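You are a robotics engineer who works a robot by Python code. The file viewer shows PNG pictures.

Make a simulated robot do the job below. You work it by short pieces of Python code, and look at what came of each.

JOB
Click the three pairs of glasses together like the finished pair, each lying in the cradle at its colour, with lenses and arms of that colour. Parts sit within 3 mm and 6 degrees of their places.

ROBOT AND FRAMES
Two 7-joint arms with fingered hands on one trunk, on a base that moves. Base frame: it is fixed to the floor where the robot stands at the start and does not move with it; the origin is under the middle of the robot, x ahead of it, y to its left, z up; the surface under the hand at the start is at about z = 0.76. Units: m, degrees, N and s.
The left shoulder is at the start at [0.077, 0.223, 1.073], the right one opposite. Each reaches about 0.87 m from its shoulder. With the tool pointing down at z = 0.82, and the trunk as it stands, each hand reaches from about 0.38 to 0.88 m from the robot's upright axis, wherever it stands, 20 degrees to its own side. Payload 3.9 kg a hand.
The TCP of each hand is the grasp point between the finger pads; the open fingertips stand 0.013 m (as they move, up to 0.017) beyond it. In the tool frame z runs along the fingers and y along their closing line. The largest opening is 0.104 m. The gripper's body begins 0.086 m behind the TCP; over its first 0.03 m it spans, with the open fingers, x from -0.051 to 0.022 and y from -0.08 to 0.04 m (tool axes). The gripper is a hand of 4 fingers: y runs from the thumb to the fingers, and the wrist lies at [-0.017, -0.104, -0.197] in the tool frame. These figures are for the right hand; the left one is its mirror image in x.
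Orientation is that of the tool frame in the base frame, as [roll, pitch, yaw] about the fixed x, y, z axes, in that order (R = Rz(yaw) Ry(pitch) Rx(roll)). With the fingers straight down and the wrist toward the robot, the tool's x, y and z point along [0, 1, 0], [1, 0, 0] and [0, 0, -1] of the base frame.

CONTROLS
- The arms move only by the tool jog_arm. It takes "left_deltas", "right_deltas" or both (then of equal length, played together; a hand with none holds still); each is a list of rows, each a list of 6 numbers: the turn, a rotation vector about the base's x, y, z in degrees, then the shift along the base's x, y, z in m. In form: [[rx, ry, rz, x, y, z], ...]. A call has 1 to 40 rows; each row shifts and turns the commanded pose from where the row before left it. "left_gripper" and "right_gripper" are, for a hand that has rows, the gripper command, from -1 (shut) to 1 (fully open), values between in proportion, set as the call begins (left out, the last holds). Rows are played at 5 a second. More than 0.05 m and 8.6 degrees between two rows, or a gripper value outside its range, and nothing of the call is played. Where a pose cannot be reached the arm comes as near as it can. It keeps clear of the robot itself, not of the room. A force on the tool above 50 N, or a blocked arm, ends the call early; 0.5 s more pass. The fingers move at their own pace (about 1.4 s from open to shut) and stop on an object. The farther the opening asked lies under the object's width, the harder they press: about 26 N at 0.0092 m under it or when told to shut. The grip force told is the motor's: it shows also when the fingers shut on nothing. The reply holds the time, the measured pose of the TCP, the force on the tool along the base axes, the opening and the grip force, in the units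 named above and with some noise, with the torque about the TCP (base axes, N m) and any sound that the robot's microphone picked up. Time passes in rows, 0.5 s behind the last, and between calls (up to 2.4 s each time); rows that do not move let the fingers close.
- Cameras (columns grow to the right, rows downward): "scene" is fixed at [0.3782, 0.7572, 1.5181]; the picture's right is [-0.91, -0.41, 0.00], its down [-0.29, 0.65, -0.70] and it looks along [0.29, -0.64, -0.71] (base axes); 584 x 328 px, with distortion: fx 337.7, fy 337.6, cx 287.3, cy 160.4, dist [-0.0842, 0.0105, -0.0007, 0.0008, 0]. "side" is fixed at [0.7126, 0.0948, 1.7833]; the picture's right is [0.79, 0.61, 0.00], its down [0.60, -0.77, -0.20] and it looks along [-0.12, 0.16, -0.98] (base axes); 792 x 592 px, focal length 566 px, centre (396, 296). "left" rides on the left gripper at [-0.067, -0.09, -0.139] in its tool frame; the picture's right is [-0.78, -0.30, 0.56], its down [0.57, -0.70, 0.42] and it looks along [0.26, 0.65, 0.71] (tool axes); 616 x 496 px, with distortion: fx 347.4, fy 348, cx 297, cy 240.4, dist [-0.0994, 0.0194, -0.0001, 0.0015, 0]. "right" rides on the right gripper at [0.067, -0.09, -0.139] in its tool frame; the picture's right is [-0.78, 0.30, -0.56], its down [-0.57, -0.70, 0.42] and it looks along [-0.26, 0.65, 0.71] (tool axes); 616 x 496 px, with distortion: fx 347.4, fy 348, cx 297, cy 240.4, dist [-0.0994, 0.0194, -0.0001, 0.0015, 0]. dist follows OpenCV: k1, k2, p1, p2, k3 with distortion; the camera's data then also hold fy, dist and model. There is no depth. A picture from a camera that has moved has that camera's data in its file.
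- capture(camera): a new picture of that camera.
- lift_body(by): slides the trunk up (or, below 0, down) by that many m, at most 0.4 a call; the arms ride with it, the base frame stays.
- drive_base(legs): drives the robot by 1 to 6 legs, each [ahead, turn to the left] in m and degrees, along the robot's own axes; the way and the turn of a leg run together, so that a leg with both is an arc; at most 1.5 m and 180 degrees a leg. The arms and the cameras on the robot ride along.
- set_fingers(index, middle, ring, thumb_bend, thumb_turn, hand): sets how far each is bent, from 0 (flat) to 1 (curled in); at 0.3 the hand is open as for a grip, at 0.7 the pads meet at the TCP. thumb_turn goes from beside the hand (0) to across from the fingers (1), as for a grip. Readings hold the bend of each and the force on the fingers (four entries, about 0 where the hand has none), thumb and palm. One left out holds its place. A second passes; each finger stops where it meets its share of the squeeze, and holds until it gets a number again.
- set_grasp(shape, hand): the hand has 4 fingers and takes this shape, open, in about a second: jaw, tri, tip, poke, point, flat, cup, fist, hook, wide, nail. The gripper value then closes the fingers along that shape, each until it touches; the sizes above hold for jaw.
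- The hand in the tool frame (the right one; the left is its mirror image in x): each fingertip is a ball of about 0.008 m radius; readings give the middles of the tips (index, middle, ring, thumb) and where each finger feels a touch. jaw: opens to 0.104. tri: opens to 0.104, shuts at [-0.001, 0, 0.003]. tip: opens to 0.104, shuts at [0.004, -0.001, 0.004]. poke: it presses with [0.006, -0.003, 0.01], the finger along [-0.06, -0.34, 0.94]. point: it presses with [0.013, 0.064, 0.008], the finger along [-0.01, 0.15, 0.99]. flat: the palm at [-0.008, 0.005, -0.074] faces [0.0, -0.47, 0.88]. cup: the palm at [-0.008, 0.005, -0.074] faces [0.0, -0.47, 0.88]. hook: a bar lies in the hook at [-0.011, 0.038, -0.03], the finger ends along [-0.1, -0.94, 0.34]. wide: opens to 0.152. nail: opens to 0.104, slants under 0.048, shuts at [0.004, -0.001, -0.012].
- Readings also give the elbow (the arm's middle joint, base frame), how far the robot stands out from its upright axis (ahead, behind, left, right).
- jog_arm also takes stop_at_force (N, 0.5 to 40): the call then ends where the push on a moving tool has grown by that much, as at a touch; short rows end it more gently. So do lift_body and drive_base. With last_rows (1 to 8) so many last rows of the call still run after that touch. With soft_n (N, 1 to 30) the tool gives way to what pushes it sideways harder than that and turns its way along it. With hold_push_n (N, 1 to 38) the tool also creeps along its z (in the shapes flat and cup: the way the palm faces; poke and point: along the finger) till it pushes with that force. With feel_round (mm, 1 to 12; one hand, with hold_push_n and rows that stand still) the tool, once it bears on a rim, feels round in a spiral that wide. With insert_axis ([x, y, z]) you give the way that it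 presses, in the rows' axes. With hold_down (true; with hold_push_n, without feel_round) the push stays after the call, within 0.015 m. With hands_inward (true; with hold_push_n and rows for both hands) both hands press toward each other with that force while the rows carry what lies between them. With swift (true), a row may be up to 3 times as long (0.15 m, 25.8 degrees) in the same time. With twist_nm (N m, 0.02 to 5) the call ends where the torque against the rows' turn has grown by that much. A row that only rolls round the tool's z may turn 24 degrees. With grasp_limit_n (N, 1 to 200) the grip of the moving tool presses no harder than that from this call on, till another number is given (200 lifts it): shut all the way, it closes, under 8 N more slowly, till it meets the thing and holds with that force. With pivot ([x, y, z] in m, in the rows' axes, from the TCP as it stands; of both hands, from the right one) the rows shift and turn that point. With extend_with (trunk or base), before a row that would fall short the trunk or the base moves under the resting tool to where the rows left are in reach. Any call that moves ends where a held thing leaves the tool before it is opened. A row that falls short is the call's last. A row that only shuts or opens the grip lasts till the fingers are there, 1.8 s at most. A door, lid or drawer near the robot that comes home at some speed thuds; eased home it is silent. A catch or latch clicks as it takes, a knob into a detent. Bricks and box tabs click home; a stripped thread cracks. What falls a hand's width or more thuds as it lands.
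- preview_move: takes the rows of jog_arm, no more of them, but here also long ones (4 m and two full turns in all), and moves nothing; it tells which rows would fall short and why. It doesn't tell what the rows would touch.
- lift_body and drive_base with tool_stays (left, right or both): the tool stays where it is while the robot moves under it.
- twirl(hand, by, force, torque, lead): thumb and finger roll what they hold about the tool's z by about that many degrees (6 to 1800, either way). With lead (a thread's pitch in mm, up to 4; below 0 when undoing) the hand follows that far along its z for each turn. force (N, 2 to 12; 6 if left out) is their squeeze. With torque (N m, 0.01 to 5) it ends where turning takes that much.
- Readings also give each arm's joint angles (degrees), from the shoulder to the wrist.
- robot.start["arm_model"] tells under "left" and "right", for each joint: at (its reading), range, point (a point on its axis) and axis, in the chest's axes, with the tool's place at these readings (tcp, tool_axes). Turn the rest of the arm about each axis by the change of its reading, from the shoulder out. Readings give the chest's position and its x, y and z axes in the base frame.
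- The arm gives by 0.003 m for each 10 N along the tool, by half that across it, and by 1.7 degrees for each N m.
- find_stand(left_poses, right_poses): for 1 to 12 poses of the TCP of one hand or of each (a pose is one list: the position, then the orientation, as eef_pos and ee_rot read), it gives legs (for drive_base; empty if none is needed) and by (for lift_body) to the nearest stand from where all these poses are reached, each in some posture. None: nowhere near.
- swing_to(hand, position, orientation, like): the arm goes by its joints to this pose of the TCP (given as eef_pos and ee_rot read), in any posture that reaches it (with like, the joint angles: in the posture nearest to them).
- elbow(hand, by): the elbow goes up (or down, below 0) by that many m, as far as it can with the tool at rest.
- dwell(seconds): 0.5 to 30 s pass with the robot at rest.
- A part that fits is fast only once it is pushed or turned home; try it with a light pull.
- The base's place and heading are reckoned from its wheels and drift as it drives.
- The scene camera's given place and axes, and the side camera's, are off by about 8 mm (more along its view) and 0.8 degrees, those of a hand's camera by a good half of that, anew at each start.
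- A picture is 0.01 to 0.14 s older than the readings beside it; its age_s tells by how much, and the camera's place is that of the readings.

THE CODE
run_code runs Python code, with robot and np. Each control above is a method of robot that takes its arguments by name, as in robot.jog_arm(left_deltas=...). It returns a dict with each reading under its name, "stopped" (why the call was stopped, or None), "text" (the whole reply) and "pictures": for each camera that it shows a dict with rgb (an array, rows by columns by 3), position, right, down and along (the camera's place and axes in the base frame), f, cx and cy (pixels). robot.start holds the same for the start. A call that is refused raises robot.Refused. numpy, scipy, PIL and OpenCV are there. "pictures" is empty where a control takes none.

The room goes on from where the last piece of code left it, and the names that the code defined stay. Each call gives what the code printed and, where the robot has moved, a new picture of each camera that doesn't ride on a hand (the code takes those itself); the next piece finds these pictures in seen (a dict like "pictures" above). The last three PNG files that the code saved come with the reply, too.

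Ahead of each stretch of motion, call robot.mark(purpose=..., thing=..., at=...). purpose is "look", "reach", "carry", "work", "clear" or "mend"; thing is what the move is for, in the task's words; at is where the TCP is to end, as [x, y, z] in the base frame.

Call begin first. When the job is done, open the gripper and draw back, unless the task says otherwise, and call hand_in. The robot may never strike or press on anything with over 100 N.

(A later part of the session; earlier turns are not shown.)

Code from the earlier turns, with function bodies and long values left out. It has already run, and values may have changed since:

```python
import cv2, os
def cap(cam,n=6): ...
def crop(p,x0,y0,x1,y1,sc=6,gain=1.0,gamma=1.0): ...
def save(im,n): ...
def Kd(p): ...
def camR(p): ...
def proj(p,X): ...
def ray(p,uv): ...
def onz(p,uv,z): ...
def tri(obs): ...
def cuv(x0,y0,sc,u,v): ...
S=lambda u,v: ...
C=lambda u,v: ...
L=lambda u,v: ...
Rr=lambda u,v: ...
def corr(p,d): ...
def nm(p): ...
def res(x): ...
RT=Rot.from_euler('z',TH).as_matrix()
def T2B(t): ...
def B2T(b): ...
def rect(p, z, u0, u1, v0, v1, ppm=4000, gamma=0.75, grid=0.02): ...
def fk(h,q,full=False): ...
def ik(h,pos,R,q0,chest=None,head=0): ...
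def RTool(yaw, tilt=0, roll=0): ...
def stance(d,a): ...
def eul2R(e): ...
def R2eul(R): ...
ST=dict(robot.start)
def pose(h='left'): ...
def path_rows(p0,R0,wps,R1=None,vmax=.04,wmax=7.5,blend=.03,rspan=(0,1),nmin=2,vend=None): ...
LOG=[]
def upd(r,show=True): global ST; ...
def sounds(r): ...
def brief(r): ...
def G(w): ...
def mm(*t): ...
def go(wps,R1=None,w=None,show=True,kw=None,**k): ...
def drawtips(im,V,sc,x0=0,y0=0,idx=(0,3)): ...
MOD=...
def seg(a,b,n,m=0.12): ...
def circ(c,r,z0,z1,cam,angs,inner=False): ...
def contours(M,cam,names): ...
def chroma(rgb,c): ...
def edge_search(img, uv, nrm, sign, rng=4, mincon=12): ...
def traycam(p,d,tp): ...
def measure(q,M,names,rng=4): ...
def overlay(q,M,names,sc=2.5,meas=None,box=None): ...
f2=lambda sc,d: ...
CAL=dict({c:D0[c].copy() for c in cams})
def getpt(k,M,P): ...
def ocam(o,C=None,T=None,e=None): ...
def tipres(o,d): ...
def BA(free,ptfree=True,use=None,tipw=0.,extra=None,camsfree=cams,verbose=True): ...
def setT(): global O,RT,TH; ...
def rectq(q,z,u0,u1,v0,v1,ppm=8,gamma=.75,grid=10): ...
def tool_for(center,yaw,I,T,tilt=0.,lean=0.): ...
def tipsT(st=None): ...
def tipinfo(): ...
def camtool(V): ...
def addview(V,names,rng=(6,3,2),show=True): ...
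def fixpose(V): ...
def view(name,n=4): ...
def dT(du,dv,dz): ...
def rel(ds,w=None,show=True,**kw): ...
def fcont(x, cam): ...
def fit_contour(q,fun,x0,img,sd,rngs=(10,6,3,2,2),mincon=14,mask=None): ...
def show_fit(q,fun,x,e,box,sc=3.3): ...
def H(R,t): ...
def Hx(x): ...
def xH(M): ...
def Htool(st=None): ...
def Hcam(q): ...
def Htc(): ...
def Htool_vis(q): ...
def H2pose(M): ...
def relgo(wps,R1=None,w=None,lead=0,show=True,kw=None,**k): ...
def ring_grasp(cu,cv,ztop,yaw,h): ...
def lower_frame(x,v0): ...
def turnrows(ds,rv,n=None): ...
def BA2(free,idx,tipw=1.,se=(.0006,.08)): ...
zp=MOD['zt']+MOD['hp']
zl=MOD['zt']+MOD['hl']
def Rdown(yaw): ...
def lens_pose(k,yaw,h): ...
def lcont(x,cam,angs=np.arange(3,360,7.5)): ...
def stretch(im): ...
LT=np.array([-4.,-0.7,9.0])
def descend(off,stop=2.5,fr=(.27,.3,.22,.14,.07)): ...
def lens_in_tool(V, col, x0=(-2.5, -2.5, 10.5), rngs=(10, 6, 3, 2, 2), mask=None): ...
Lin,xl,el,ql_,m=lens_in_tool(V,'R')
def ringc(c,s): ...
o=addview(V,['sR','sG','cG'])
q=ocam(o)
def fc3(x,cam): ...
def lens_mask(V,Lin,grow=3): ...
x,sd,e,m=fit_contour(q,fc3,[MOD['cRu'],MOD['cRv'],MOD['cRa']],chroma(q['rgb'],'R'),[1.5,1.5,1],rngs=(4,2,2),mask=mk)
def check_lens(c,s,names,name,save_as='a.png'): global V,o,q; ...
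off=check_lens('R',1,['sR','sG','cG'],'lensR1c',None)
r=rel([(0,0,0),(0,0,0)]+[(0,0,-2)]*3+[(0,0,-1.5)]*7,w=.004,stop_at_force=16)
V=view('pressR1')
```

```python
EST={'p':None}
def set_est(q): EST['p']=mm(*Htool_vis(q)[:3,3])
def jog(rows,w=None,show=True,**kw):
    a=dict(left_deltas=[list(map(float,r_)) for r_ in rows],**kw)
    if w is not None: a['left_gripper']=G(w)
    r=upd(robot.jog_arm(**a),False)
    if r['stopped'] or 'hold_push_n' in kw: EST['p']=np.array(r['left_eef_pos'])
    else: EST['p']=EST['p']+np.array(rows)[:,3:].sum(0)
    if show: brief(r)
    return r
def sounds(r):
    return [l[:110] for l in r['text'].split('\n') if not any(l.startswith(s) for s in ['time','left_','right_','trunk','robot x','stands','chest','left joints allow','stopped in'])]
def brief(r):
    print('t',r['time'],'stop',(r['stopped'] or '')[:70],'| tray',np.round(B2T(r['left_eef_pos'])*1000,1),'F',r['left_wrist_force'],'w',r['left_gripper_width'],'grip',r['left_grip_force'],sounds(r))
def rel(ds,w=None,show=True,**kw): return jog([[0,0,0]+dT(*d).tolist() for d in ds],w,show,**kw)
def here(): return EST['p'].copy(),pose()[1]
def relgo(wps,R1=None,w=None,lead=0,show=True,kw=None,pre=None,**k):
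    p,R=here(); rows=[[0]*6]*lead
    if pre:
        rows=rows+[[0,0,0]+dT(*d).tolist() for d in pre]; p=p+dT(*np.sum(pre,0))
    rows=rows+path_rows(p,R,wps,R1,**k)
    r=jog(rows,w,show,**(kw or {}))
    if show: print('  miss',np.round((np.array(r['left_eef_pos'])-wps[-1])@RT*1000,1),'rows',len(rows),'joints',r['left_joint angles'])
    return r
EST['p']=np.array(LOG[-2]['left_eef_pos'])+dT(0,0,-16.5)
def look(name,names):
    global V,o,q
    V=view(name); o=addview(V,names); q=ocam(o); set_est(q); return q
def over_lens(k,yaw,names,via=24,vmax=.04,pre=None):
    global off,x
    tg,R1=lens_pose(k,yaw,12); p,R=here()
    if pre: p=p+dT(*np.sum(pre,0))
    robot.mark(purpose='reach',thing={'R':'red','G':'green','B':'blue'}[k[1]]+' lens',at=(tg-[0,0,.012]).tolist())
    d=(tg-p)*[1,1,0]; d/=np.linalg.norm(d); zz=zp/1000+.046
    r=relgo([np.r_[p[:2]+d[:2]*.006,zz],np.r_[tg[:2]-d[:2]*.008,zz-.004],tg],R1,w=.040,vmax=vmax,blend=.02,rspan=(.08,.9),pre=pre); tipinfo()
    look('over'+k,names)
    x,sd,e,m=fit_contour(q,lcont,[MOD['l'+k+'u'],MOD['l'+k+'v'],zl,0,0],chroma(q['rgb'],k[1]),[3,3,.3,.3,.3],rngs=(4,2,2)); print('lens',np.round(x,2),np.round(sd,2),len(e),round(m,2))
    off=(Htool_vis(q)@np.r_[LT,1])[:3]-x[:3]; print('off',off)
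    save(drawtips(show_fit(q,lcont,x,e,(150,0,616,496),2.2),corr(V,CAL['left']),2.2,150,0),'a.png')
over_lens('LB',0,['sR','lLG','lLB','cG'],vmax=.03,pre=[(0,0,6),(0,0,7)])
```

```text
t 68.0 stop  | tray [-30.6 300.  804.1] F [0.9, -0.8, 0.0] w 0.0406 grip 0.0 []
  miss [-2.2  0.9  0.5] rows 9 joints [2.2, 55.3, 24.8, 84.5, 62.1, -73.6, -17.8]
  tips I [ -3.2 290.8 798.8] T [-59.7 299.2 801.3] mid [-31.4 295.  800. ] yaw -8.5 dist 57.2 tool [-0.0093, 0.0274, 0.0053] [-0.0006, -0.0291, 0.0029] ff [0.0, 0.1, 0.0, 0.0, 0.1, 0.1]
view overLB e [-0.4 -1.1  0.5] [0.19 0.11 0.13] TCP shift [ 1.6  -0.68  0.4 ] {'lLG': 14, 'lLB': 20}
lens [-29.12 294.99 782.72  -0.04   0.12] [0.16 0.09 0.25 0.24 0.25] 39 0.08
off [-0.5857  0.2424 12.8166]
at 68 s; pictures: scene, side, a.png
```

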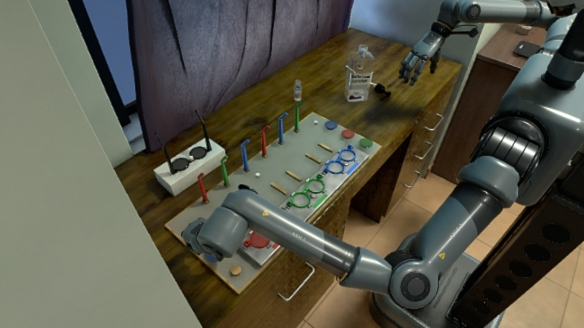

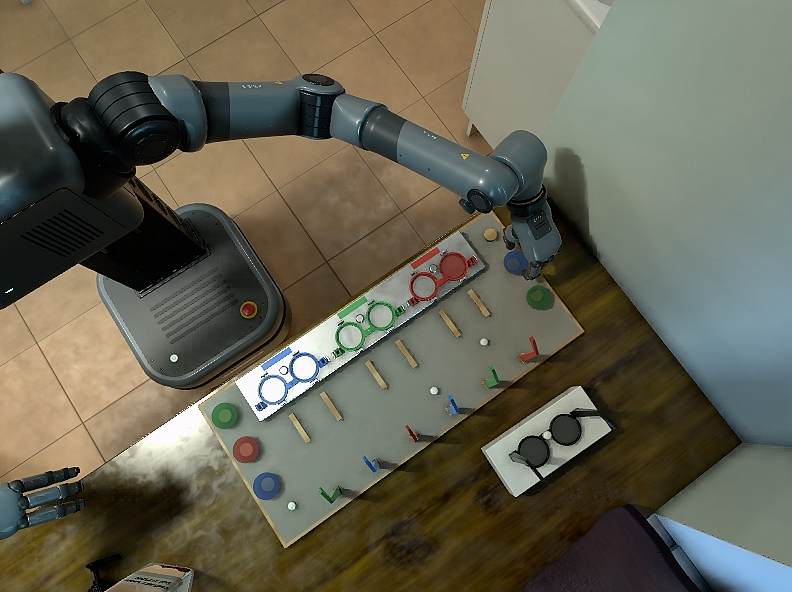

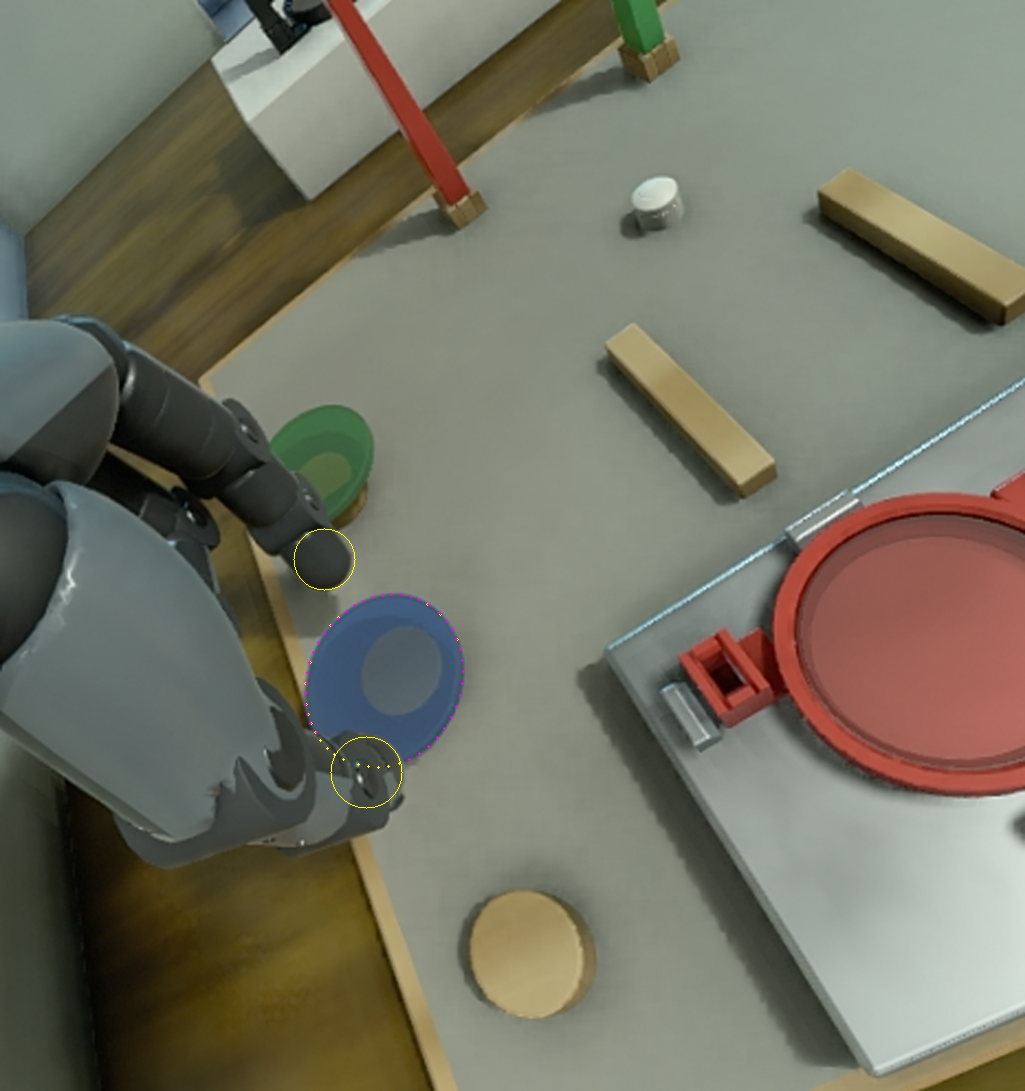

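```python
LT=np.array([-3.4,-1.0,9.0])
def pick_lens(k,dest):
    global Lin,off
    off=(Htool_vis(q)@np.r_[LT,1])[:3]-x[:3]
    r=descend(off); tipinfo()
    r=rel([(0,0,0)]*3,w=0,grasp_limit_n=10); tipinfo(); print(r.get('left_touch'))
    ff=r['left_finger forces']
    if not(ff[0]>1.5 and ff[4]>1.5 and .02<r['left_gripper_width']<.038):
        V=view('bad'); save(crop(V,240,200,400,400,5,gamma=.7),'a.png'); print('NOT GRIPPED'); return False
    robot.mark(purpose='carry',thing={'R':'red','G':'green','B':'blue'}[k[1]]+' lens',at=mm(*(dest+[2,3,13])).tolist())
    r=rel([(0,0,1.5),(0,0,2.5),(0,0,6),(0,0,10),(0,0,10),(0,0,5)]); tipinfo(); print(r.get('left_touch'))
    V=view('lift'+k); Lin,xl,el,ql_,m=lens_in_tool(V,k[1]); print('Lin',Lin,xl[3:],len(el),round(m,2))
    save(show_fit(ql_,lcont,xl,el,(240,200,400,400),4),'a.png'); return True
pick_lens('LB',ringc('B',1))
```

```text
t 69.5 stop  | tray [-26.6 298.1 790.8] F [0.3, -0.1, 0.1] w 0.0407 grip 0.0 []
  tips I [  0.9 288.9 785.5] T [-55.7 297.3 788. ] mid [-27.4 293.1 786.7] yaw -8.5 dist 57.2 tool [-0.0093, 0.0274, 0.0053] [-0.0006, -0.0291, 0.0029] ff [0.1, 0.1, 0.1, 0.0, 0.2, 0.0]
t 71.0 stop  | tray [-29.5 297.7 791.4] F [-1.1, -0.3, 3.1] w 0.0283 grip 7.8 []
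  tips I [-11.9 289.5 788.7] T [-53.2 297.9 788.8] mid [-32.5 293.7 788.8] yaw -11.4 dist 42.1 tool [-0.0082, 0.0176, 0.0027] [0.0002, -0.0237, 0.0026] ff [4.8, 0.0, 0.1, 0.1, 6.5, 0.0]
[[-0.0063, 0.0171, 0.0109], None, None, [-0.0009, -0.0248, 0.0114]]
t 72.6 stop  | tray [-28.5 299.6 828. ] F [0.1, -0.4, -0.3] w 0.0256 grip 9.5 []
  tips I [-10.3 292.  823.5] T [-50.9 300.9 826. ] mid [-30.6 296.5 824.8] yaw -12.3 dist 41.7 tool [-0.0076, 0.0182, 0.0045] [0.0014, -0.0224, 0.002] ff [7.9, 0.0, 0.0, 0.0, 8.9, 0.0]
[[-0.005, 0.0192, 0.0113], None, None, [-0.0001, -0.0252, 0.0127]]
Lin [-1.6426 -3.5352 10.4731] [-1.6577 -0.0369] 29 0.08
at 73 s; pictures: scene, side, a.png
```

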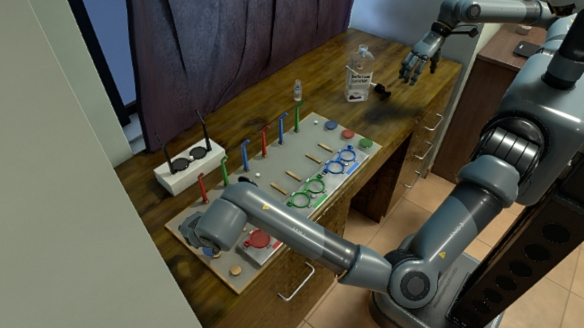

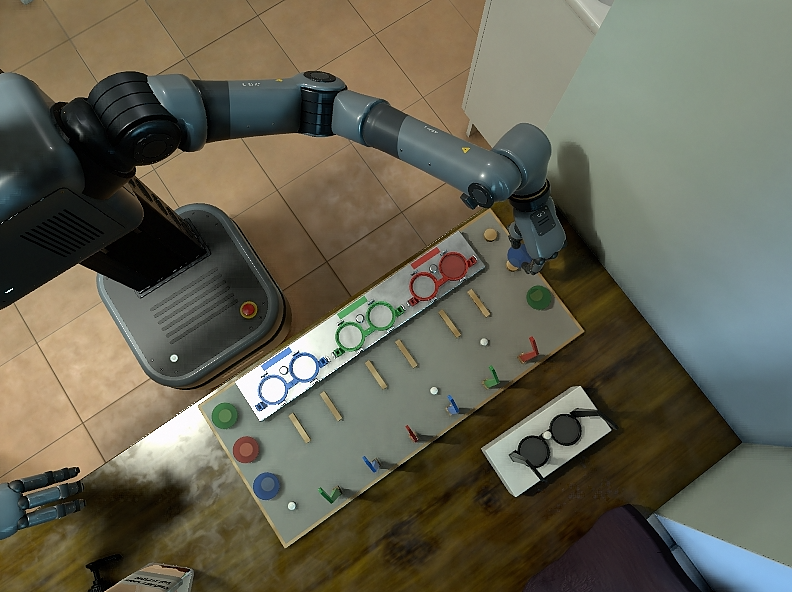

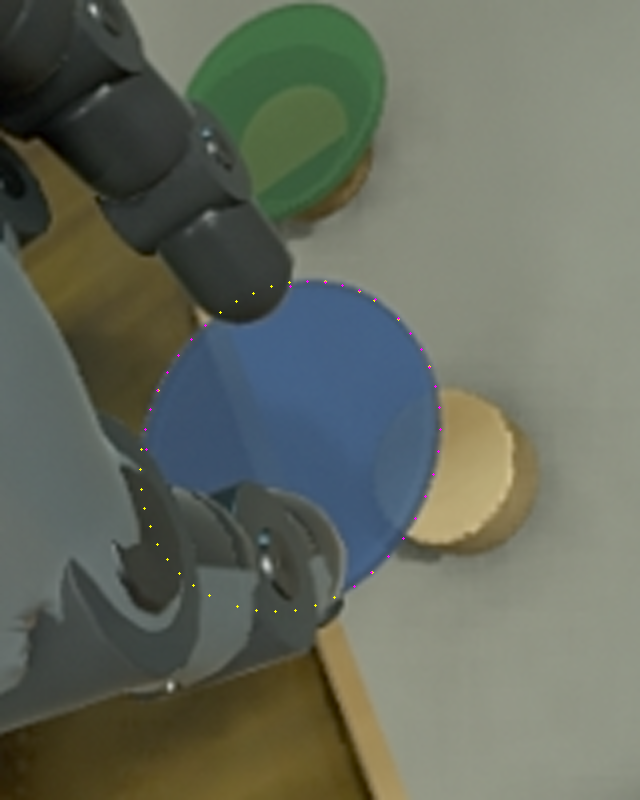

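```python
def check_lens(c,s,names,name,save_as='a.png'):
    global off
    look(name,names)
    mk,poly=lens_mask(V,Lin)
    x,sd,e,m=fit_contour(q,fc3,[MOD['c'+c+'u'],MOD['c'+c+'v'],MOD['c'+c+'a']],chroma(q['rgb'],c),[1.5,1.5,.6],rngs=(4,2,2),mask=mk); print('frame',np.round(x,2),np.round(sd,2),len(e),round(m,2))
    MOD['c'+c+'u'],MOD['c'+c+'v'],MOD['c'+c+'a']=x
    off=(Htool_vis(q)@np.r_[Lin,1])[:3]-ringc(c,s); print('off',off)
    if save_as: save(show_fit(q,fc3,x,np.vstack([e,poly]),(200,150,500,420),3.6),save_as)
    return off
def carry_lens(c,s,yaw,names,vmax=.045):
    R1=Rdown(yaw); tg=mm(*(ringc(c,s)+[0,0,12]))-R1@Lin/1000; p,R=here()
    d=(tg-p)*[1,1,0]; d/=np.linalg.norm(d)
    r=relgo([p+d*.03+[0,0,.006],tg-d*.01+[0,0,.018],tg],R1,vmax=vmax,blend=.02,rspan=(0,.9)); tipinfo()
    return check_lens(c,s,names,'lens%s%d'%(c,s))
carry_lens('B',1,-20,['sB','lRG','lRR','lRB'])
```

```text
t 75.9 stop  | tray [ -88.3 -129.7  815.6] F [-0.4, -0.2, 0.6] w 0.0256 grip 9.6 []
  miss [-3.3 -0.   0.7] rows 14 joints [-4.5, 38.7, -11.2, 143.3, 30.7, -85.2, 19.4]
  tips I [ -73.8 -143.1  811.3] T [-108.8 -120.7  813.4] mid [ -91.3 -131.9  812.3] yaw -32.7 dist 41.7 tool [-0.0076, 0.0182, 0.0045] [0.0014, -0.0224, 0.002] ff [7.6, 0.1, 0.1, 0.0, 8.4, 0.1]
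view lensB1 e [-0.2  0.4  0.7] [ 0.08 -0.08  0.02] TCP shift [ 0.73  0.37 -0.34] {'sB': 24, 'lRG': 24, 'lRR': 23, 'lRB': 24}
frame [ -88.37 -162.93    1.32] [0.05 0.05 0.08] 75 0.22
off [-2.2212  0.2287 12.3532]
at 76 s; pictures: scene, side, a.png
```

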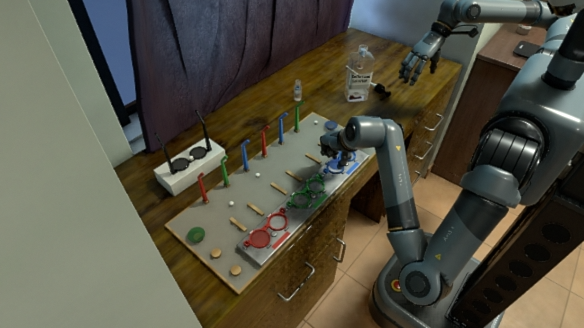

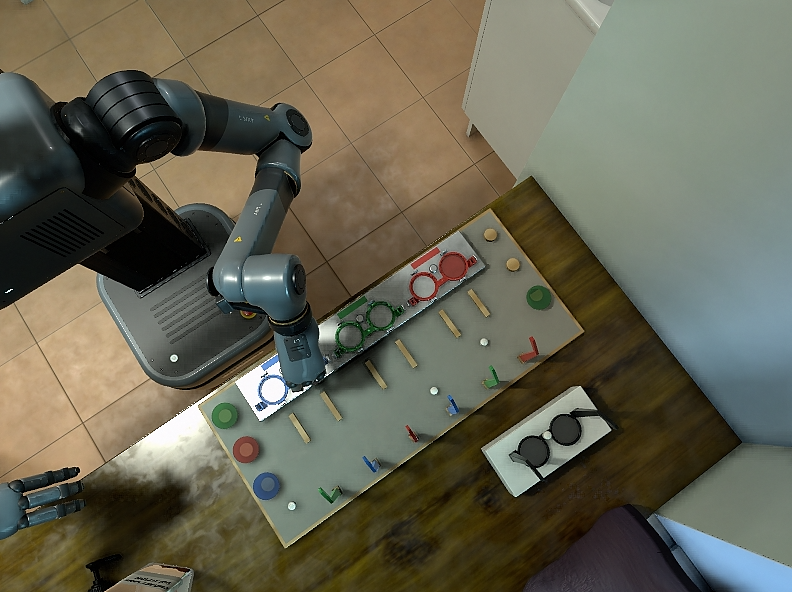

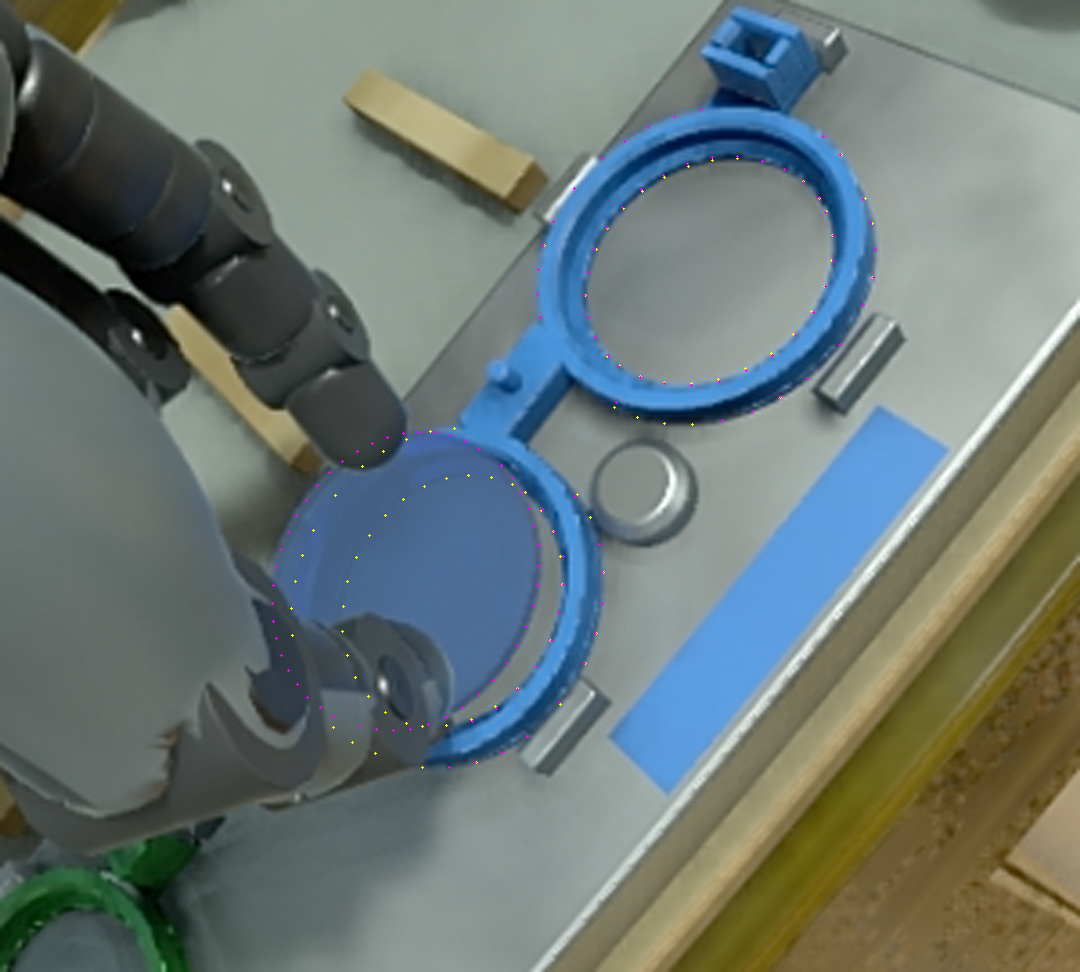

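```python
def set_lens(c,s,names,tol=.85,bias=(.5,0)):
    global off
    r=descend(off-[-bias[0],-bias[1],1.8],stop=3); tipinfo()
    check_lens(c,s,names,'set%s%d'%(c,s))
    for i in range(2):
        if np.hypot(off[0],off[1])<tol and off[2]<3.6: break
        rel([(-off[0],-off[1],-max(0,off[2]-2.6))]); check_lens(c,s,names,'set%s%d'%(c,s))
    if np.hypot(off[0],off[1])<tol and off[2]<3.6:
        r=rel([(0,0,0),(0,0,0),(0,0,2.5),(0,0,2.5)],w=.034); tipinfo()
        look('rel%s%d'%(c,s),names); save(crop(V,230,170,430,400,5,gamma=.7),'b.png'); return True
    print('NOT RELEASED'); return False
set_lens('B',1,['sB','lRG','lRR','lRB'])
```

```text
t 77.1 stop  | tray [ -86.1 -130.7  805.1] F [-0.5, 0.7, 3.0] w 0.0259 grip 9.7 []
  tips I [ -71.6 -144.2  800.8] T [-106.6 -121.7  802.9] mid [ -89.1 -132.9  801.8] yaw -32.7 dist 41.7 tool [-0.0076, 0.0182, 0.0045] [0.0014, -0.0224, 0.002] ff [10.5, 0.1, 0.0, 0.0, 9.1, 0.1]
view setB1 e [-0.4  0.5  1.1] [ 0.07 -0.02  0.02] TCP shift [ 0.92  0.53 -0.66] {'sB': 24, 'lRG': 24, 'lRR': 24, 'lRB': 24}
frame [ -88.28 -162.9     1.15] [0.05 0.05 0.08] 68 0.17
off [-0.0198 -0.6518  1.5242]
t 78.8 stop  | tray [ -83.3 -129.4  808.2] F [0.4, -0.2, 0.6] w 0.0333 grip 0.0 []
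  tips I [ -64.4 -146.2  804.4] T [-108.1 -120.8  804.9] mid [ -86.3 -133.5  804.6] yaw -30.2 dist 50.6 tool [-0.0092, 0.0235, 0.0041] [-0.0004, -0.0263, 0.0031] ff [0.0, 0.1, 0.0, 0.0, 0.0, 0.0]
view relB1 e [ 0.6  0.1 -0.3] [ 0.08 -0.01  0.02] TCP shift [-0.36 -0.44 -0.08] {'sB': 24, 'lRG': 24, 'lRR': 24, 'lRB': 24}
at 79 s; pictures: scene, side, a.png, b.png
```

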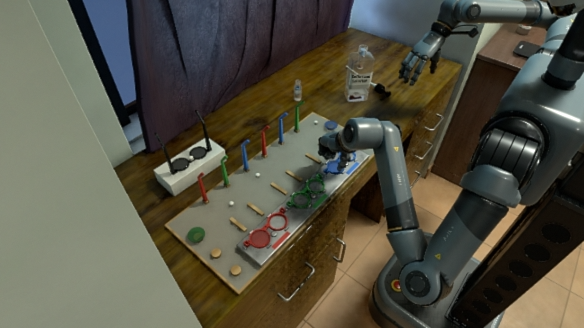

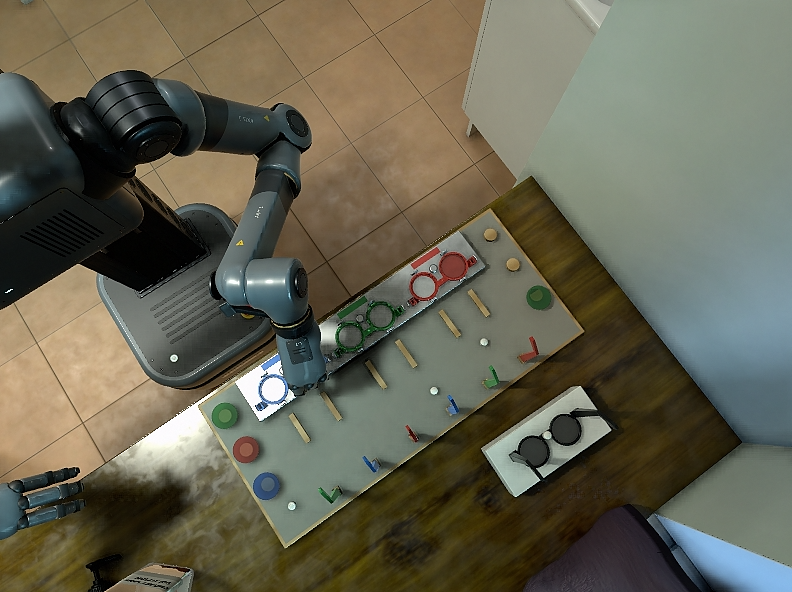

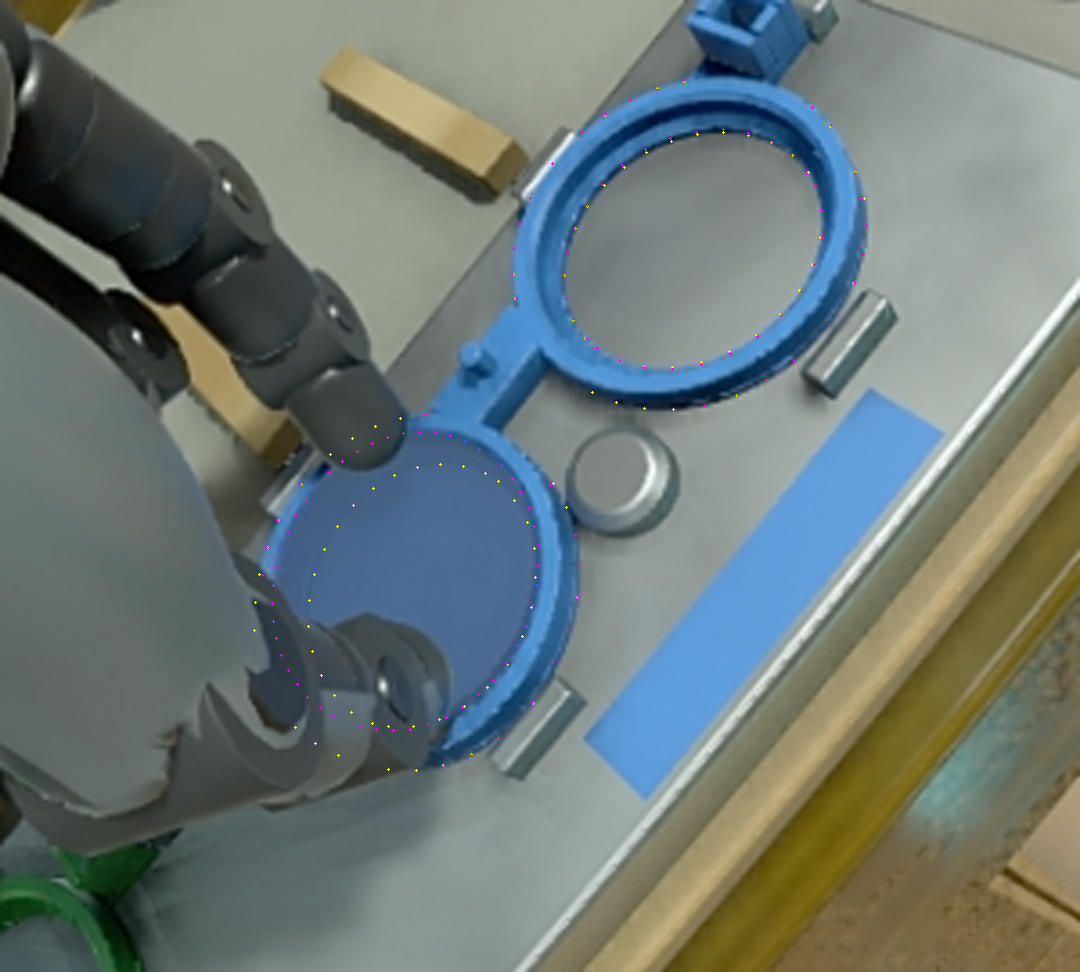

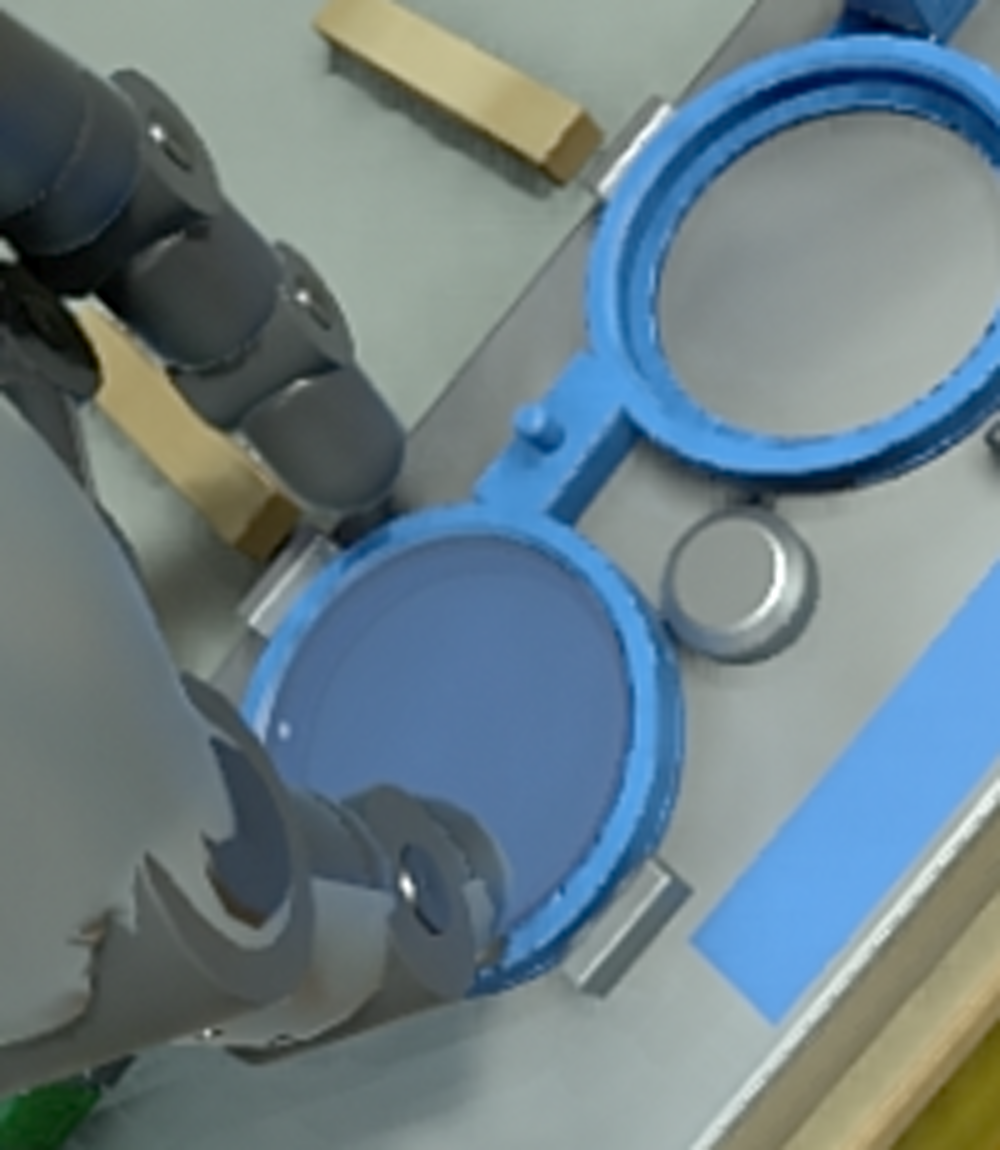

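```python
def press_lens(c,s,depth=793.0):
    p,R=here(); pt=B2T(p+R@np.array([-.0055,-.0035,.0127]))*1000; d=ringc(c,s)-pt; z=B2T(p)[2]*1000
    robot.mark(purpose='work',thing={'R':'red','G':'green','B':'blue'}[c]+' lens',at=(p+dT(d[0],d[1],803.5-z)).tolist())
    n=7; r=rel([(d[0]/2,d[1]/2,0)]*2+[(0,0,(depth-z)/n)]*n+[(0,0,0)],w=.004,stop_at_force=20); tipinfo()
    return 'snap' in r['text']
ok=press_lens('B',1); print(ok)
```

```text
t 81.3 stop  | tray [ -83.1 -126.2  804.2] F [-0.8, 2.2, 19.1] w 0.0021 grip 0.1 ['heard: snap']
  tips I [ -76.8 -136.7  799.8] T [ -92.3 -122.9  800.9] mid [ -84.5 -129.8  800.4] yaw -41.5 dist 20.7 tool [-0.0076, 0.0095, 0.0045] [-0.0001, -0.0098, 0.0032] ff [0.1, 0.0, 0.0, 0.0, 19.2, 0.1]
True
at 81 s; pictures: scene, side
```

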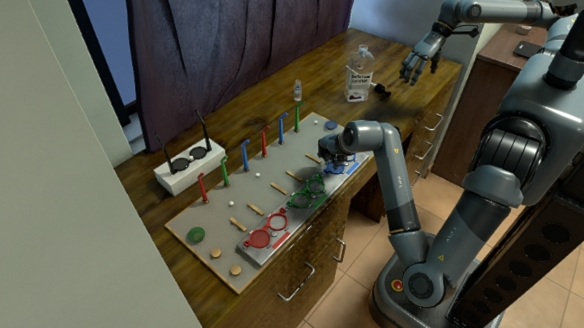

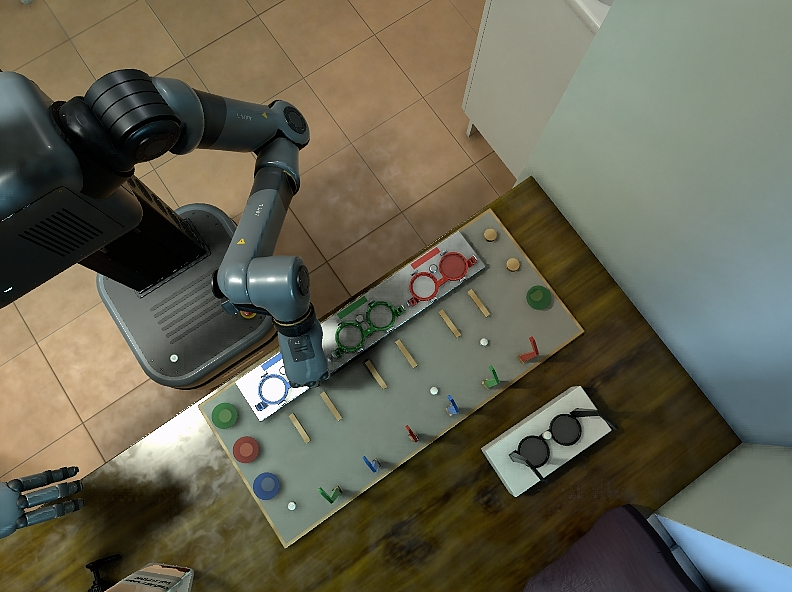

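```python
LENSED={('R',1),('B',1)}
def measure(q,M,names,rng=4):
    out={}
    for nme,(X,Tn) in contours(M,q['position'],names).items():
        front=(X-q['position'])@q['along']>.45*np.linalg.norm(X-q['position'],axis=1)
        uv=proj(q,X); t=proj(q,X+.1*Tn)-uv; t/=np.linalg.norm(t,axis=1,keepdims=True); nr=np.c_[t[:,1],-t[:,0]]
        no=proj(q,X+.1*np.c_[Tn[:,1],-Tn[:,0],0*Tn[:,0]])-uv; nr*=np.sign((nr*no).sum(1))[:,None]
        sg=np.ones(len(X))
        if nme[0] in 'fc': sg=np.concatenate([np.r_[np.ones(20),-np.ones(16)*(0 if nme[0]=='c' and (nme[1],s) in LENSED else 1)] for s in (1,-1)])
        uv[~front]=-100
        e,ok=edge_search(chroma(q['rgb'],nme[-1]),uv,nr,sg,rng)
        if ok.sum()>=4: out[nme]=(e,nr,ok)
    return out
def fcfun(c):
    def f(x,cam):
        X,Tn,N,sg=fcont([x[0],x[1],zp,x[2],0,0],cam); sg=sg.copy(); h=len(sg)//2
        for s,sl in ((1,slice(0,h)),(-1,slice(h,None))):
            if (c,s) in LENSED: sg[sl]=np.maximum(sg[sl],0)
        return X,Tn,N,sg
    return f
def fit_frame(c,mask=None,sd=(1.5,1.5,.6)):
    x,s_,e,m=fit_contour(q,fcfun(c),[MOD['c'+c+'u'],MOD['c'+c+'v'],MOD['c'+c+'a']],chroma(q['rgb'],c),sd,rngs=(4,2,2),mask=mask); print('frame',c,np.round(x,2),np.round(s_,2),len(e),round(m,2))
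    MOD['c'+c+'u'],MOD['c'+c+'v'],MOD['c'+c+'a']=x; return x,e
def check_lens(c,s,names,name,save_as='a.png'):
    global off
    look(name,names); mk,poly=lens_mask(V,Lin); x,e=fit_frame(c,mk)
    off=(Htool_vis(q)@np.r_[Lin,1])[:3]-ringc(c,s); print('off',off)
    if save_as: save(show_fit(q,fcfun(c),x,np.vstack([e,poly]),(200,150,500,420),3.6),save_as)
    return off
over_lens('RB',-20,['lRB','lRR','lRG'],vmax=.04,pre=[(0,0,6),(0,0,7)])
```

```text
t 84.0 stop  | tray [  43.4 -290.9  804. ] F [0.0, 0.6, 0.8] w 0.0414 grip 0.0 []
  miss [-0.7 -0.7  0.4] rows 11 joints [30.1, 24.2, -36.1, 110.9, 20.3, -84.2, 32.8]
  tips I [  65.8 -308.   799.8] T [  15.9 -282.1  800.8] mid [  40.9 -295.1  800.3] yaw -27.5 dist 56.2 tool [-0.0086, 0.0269, 0.0043] [-0.001, -0.0288, 0.0031] ff [0.0, 0.0, 0.0, 0.0, 0.1, 0.0]
view overRB e [0.9 1.3 0.4] [ 0.21 -0.21  0.  ] TCP shift [-0.04  0.4  -0.79] {'lRB': 18, 'lRR': 24}
lens [  41.94 -293.06  782.55    0.03    0.  ] [0.18 0.07 0.25 0.22 0.26] 38 0.04
off [-0.6216 -0.2502 11.6358]
at 84 s; pictures: scene, side, a.png
```

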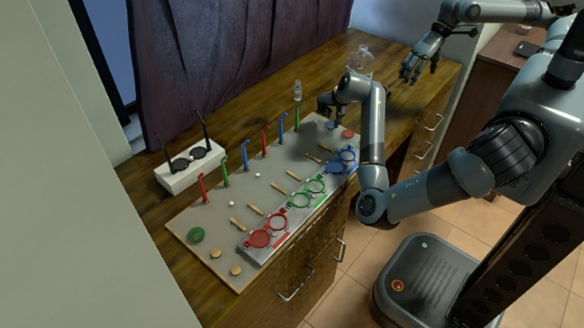

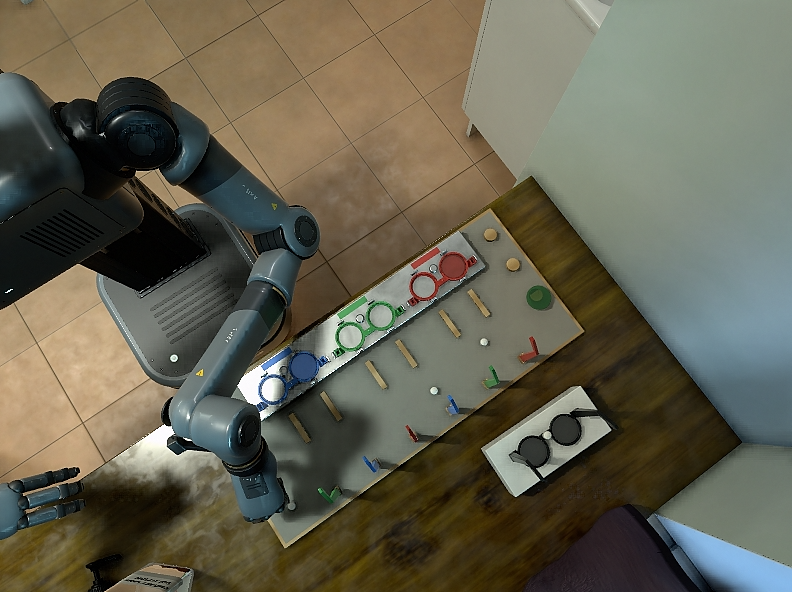

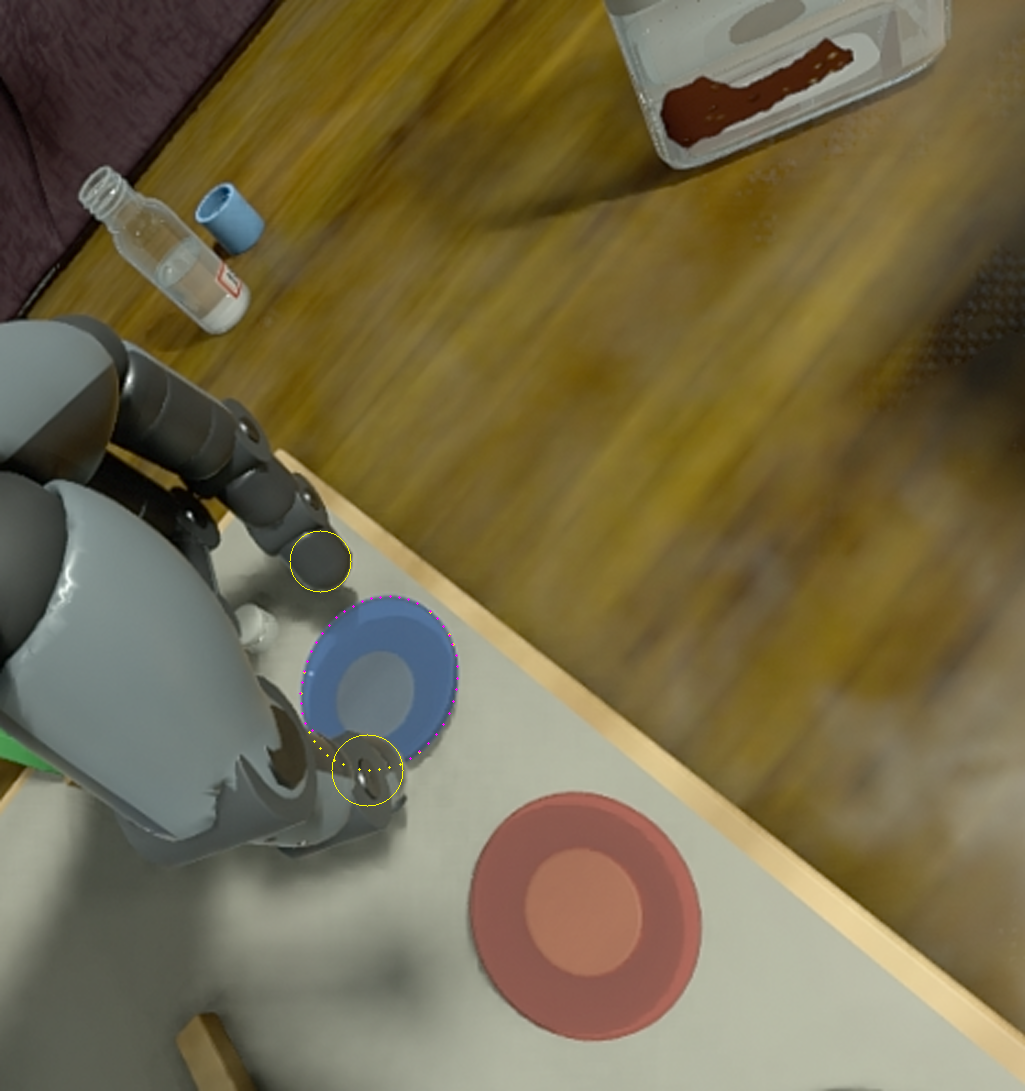

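```python
pick_lens('RB',ringc('B',-1))
for yaw in (0,-20,-30):
    R1=Rdown(yaw); tg=mm(*(ringc('B',-1)+[0,0,12]))-R1@Lin/1000; p,R=here()
    print(yaw,robot.preview_move(left_deltas=path_rows(p,R,[tg+[0,0,.02],tg,tg-[0,0,.012]],R1))['text'][:250])
    print(ik('left',tg,R1,np.array(ST['left_joint angles']),np.array(ST['chest position']),-17.5))
```

```text
t 85.5 stop  | tray [  45.6 -289.9  792.5] F [-0.7, 0.3, 0.0] w 0.0414 grip 0.0 []
  tips I [  68.  -307.1  788.3] T [  18.2 -281.1  789.2] mid [  43.1 -294.1  788.8] yaw -27.6 dist 56.2 tool [-0.0086, 0.0269, 0.0043] [-0.001, -0.0288, 0.0031] ff [0.0, 0.1, 0.1, 0.1, 0.1, 0.0]
t 87.0 stop  | tray [  44.3 -290.5  793.5] F [-1.3, 0.0, 2.9] w 0.028 grip 9.9 []
  tips I [  57.  -303.9  789.8] T [  21.8 -282.3  791.1] mid [  39.4 -293.1  790.4] yaw -31.6 dist 41.3 tool [-0.0084, 0.0165, 0.0038] [0.0001, -0.0239, 0.0023] ff [5.9, 0.1, 0.1, 0.0, 6.6, 0.0]
[[-0.0063, 0.0167, 0.0118], None, None, [-0.0007, -0.0272, 0.0114]]
t 88.7 stop  | tray [  44.5 -288.7  828. ] F [0.1, -0.1, -0.5] w 0.0278 grip 10.1 []
  tips I [  57.2 -302.2  824.3] T [  21.8 -279.5  824.9] mid [  39.5 -290.9  824.6] yaw -32.6 dist 42.1 tool [-0.0084, 0.0165, 0.0038] [0.001, -0.0245, 0.003] ff [6.4, 0.0, 0.0, 0.0, 6.6, 0.0]
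[[-0.0052, 0.0169, 0.0114], None, None, [-0.0011, -0.0267, 0.0122]]
Lin [-3.2483 -5.4988 10.5548] [0.3856 0.2099] 30 0.07
0 every row is in reach
left fingertips at the last pose, as now bent (base frame): [[0.545, -0.019, 0.801], [0.532, 0.005, 0.861], [0.535, 0.024, 0.868], [0.509, 0.002, 0.801]]
(array([  1.2352,  14.0078, -27.9421, 137.4296,  -6.5268, -99.5603,  30.1179]), np.float64(0.0006307535051167071))
-20 every row is in reach
left fingertips at the last pose, as now bent (base frame): [[0.54, -0.025, 0.801], [0.536, 0.002, 0.861], [0.545, 0.019, 0.868], [0.513, 0.007, 0.801]]
(array([  4.0991,  34.7744, -24.8522, 141.1866,  20.7361, -89.1327,  27.4176]), np.float64(0.0007302138605824394))
-30 every row is in reach
left fingertips at the last pose, as now bent (base frame): [[0.537, -0.027, 0.801], [0.538, 0.0, 0.861], [0.549, 0.015, 0.868], [0.516, 0.009, 0.801]]
(array([  5.2534,  41.8575, -22.7971, 141.1943,  32.3577, -83.218 ,  21.7055]), np.float64(0.0007430949769277312))
at 89 s; pictures: scene, side, a.png
```

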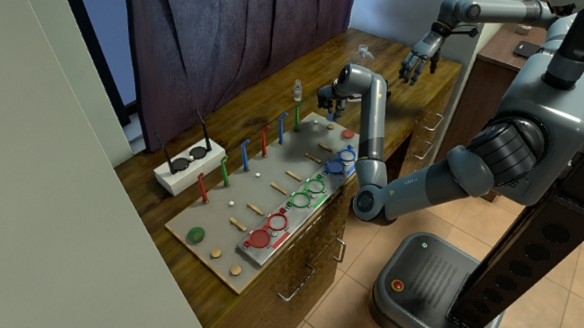

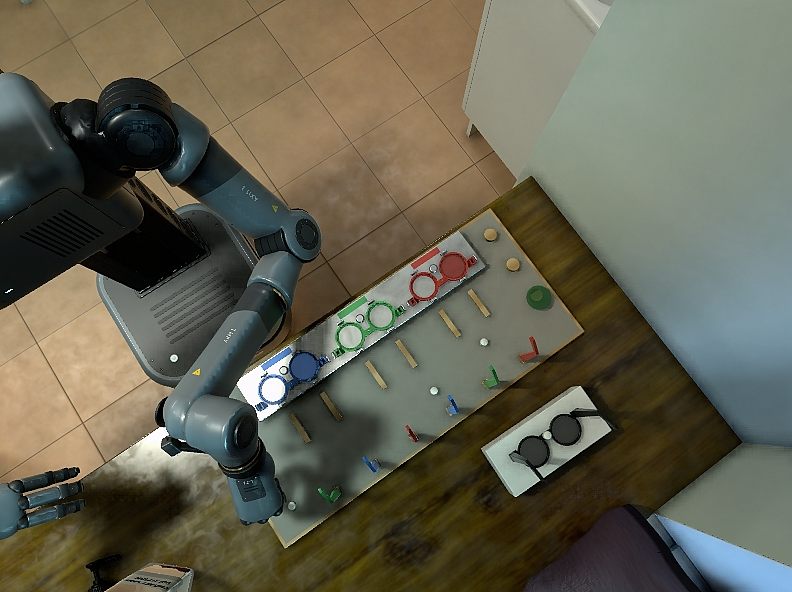

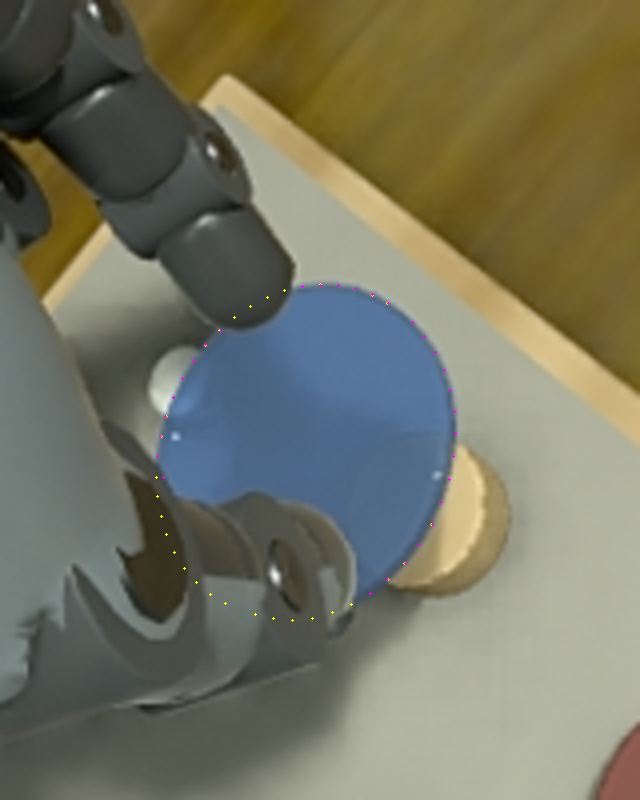

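```python
HANDPOLY=np.array([(0,130),(180,138),(215,150),(265,175),(300,215),(317,262),(314,280),(297,286),(280,274),(266,268),(277,316),(318,319),(333,343),(329,366),(300,386),(225,396),(100,496),(0,496)],np.float32)
def outside(poly,e,grow=2): return np.array([cv2.pointPolygonTest(poly,(float(a[0]),float(a[1])),True)<-grow for a in e])
_lm=lens_mask
def lens_mask(V,Lin,grow=3):
    mk,poly=_lm(V,Lin,grow); return (lambda e: mk(e)&outside(HANDPOLY,e)),poly
carry_lens('B',-1,-20,['sB','lRG','lRR'],vmax=.035)
```

```text
t 90.5 stop  | tray [ -80.8 -191.1  817.1] F [1.0, 0.9, 0.0] w 0.0275 grip 10.4 []
  miss [0.6 3.6 2.1] rows 7 joints [4.2, 36.6, -24.7, 141.8, 21.8, -88.4, 28.2]
  tips I [ -68.2 -204.7  813.5] T [-103.4 -181.7  813.8] mid [ -85.8 -193.2  813.7] yaw -33.1 dist 42.1 tool [-0.0084, 0.0165, 0.0038] [0.001, -0.0245, 0.003] ff [6.2, 0.0, 0.1, 0.0, 6.2, 0.1]
view lensB-1 e [ 1.4  0.4 -0.7] [ 0.18  0.07 -0.06] TCP shift [-1.23 -1.18 -0.42] {'sB': 24, 'lRG': 24, 'lRR': 22}
frame B [ -89.08 -162.36    1.88] [0.07 0.06 0.12] 37 0.22
off [-0.1964  1.8572 13.6558]
at 91 s; pictures: scene, side, a.png
```

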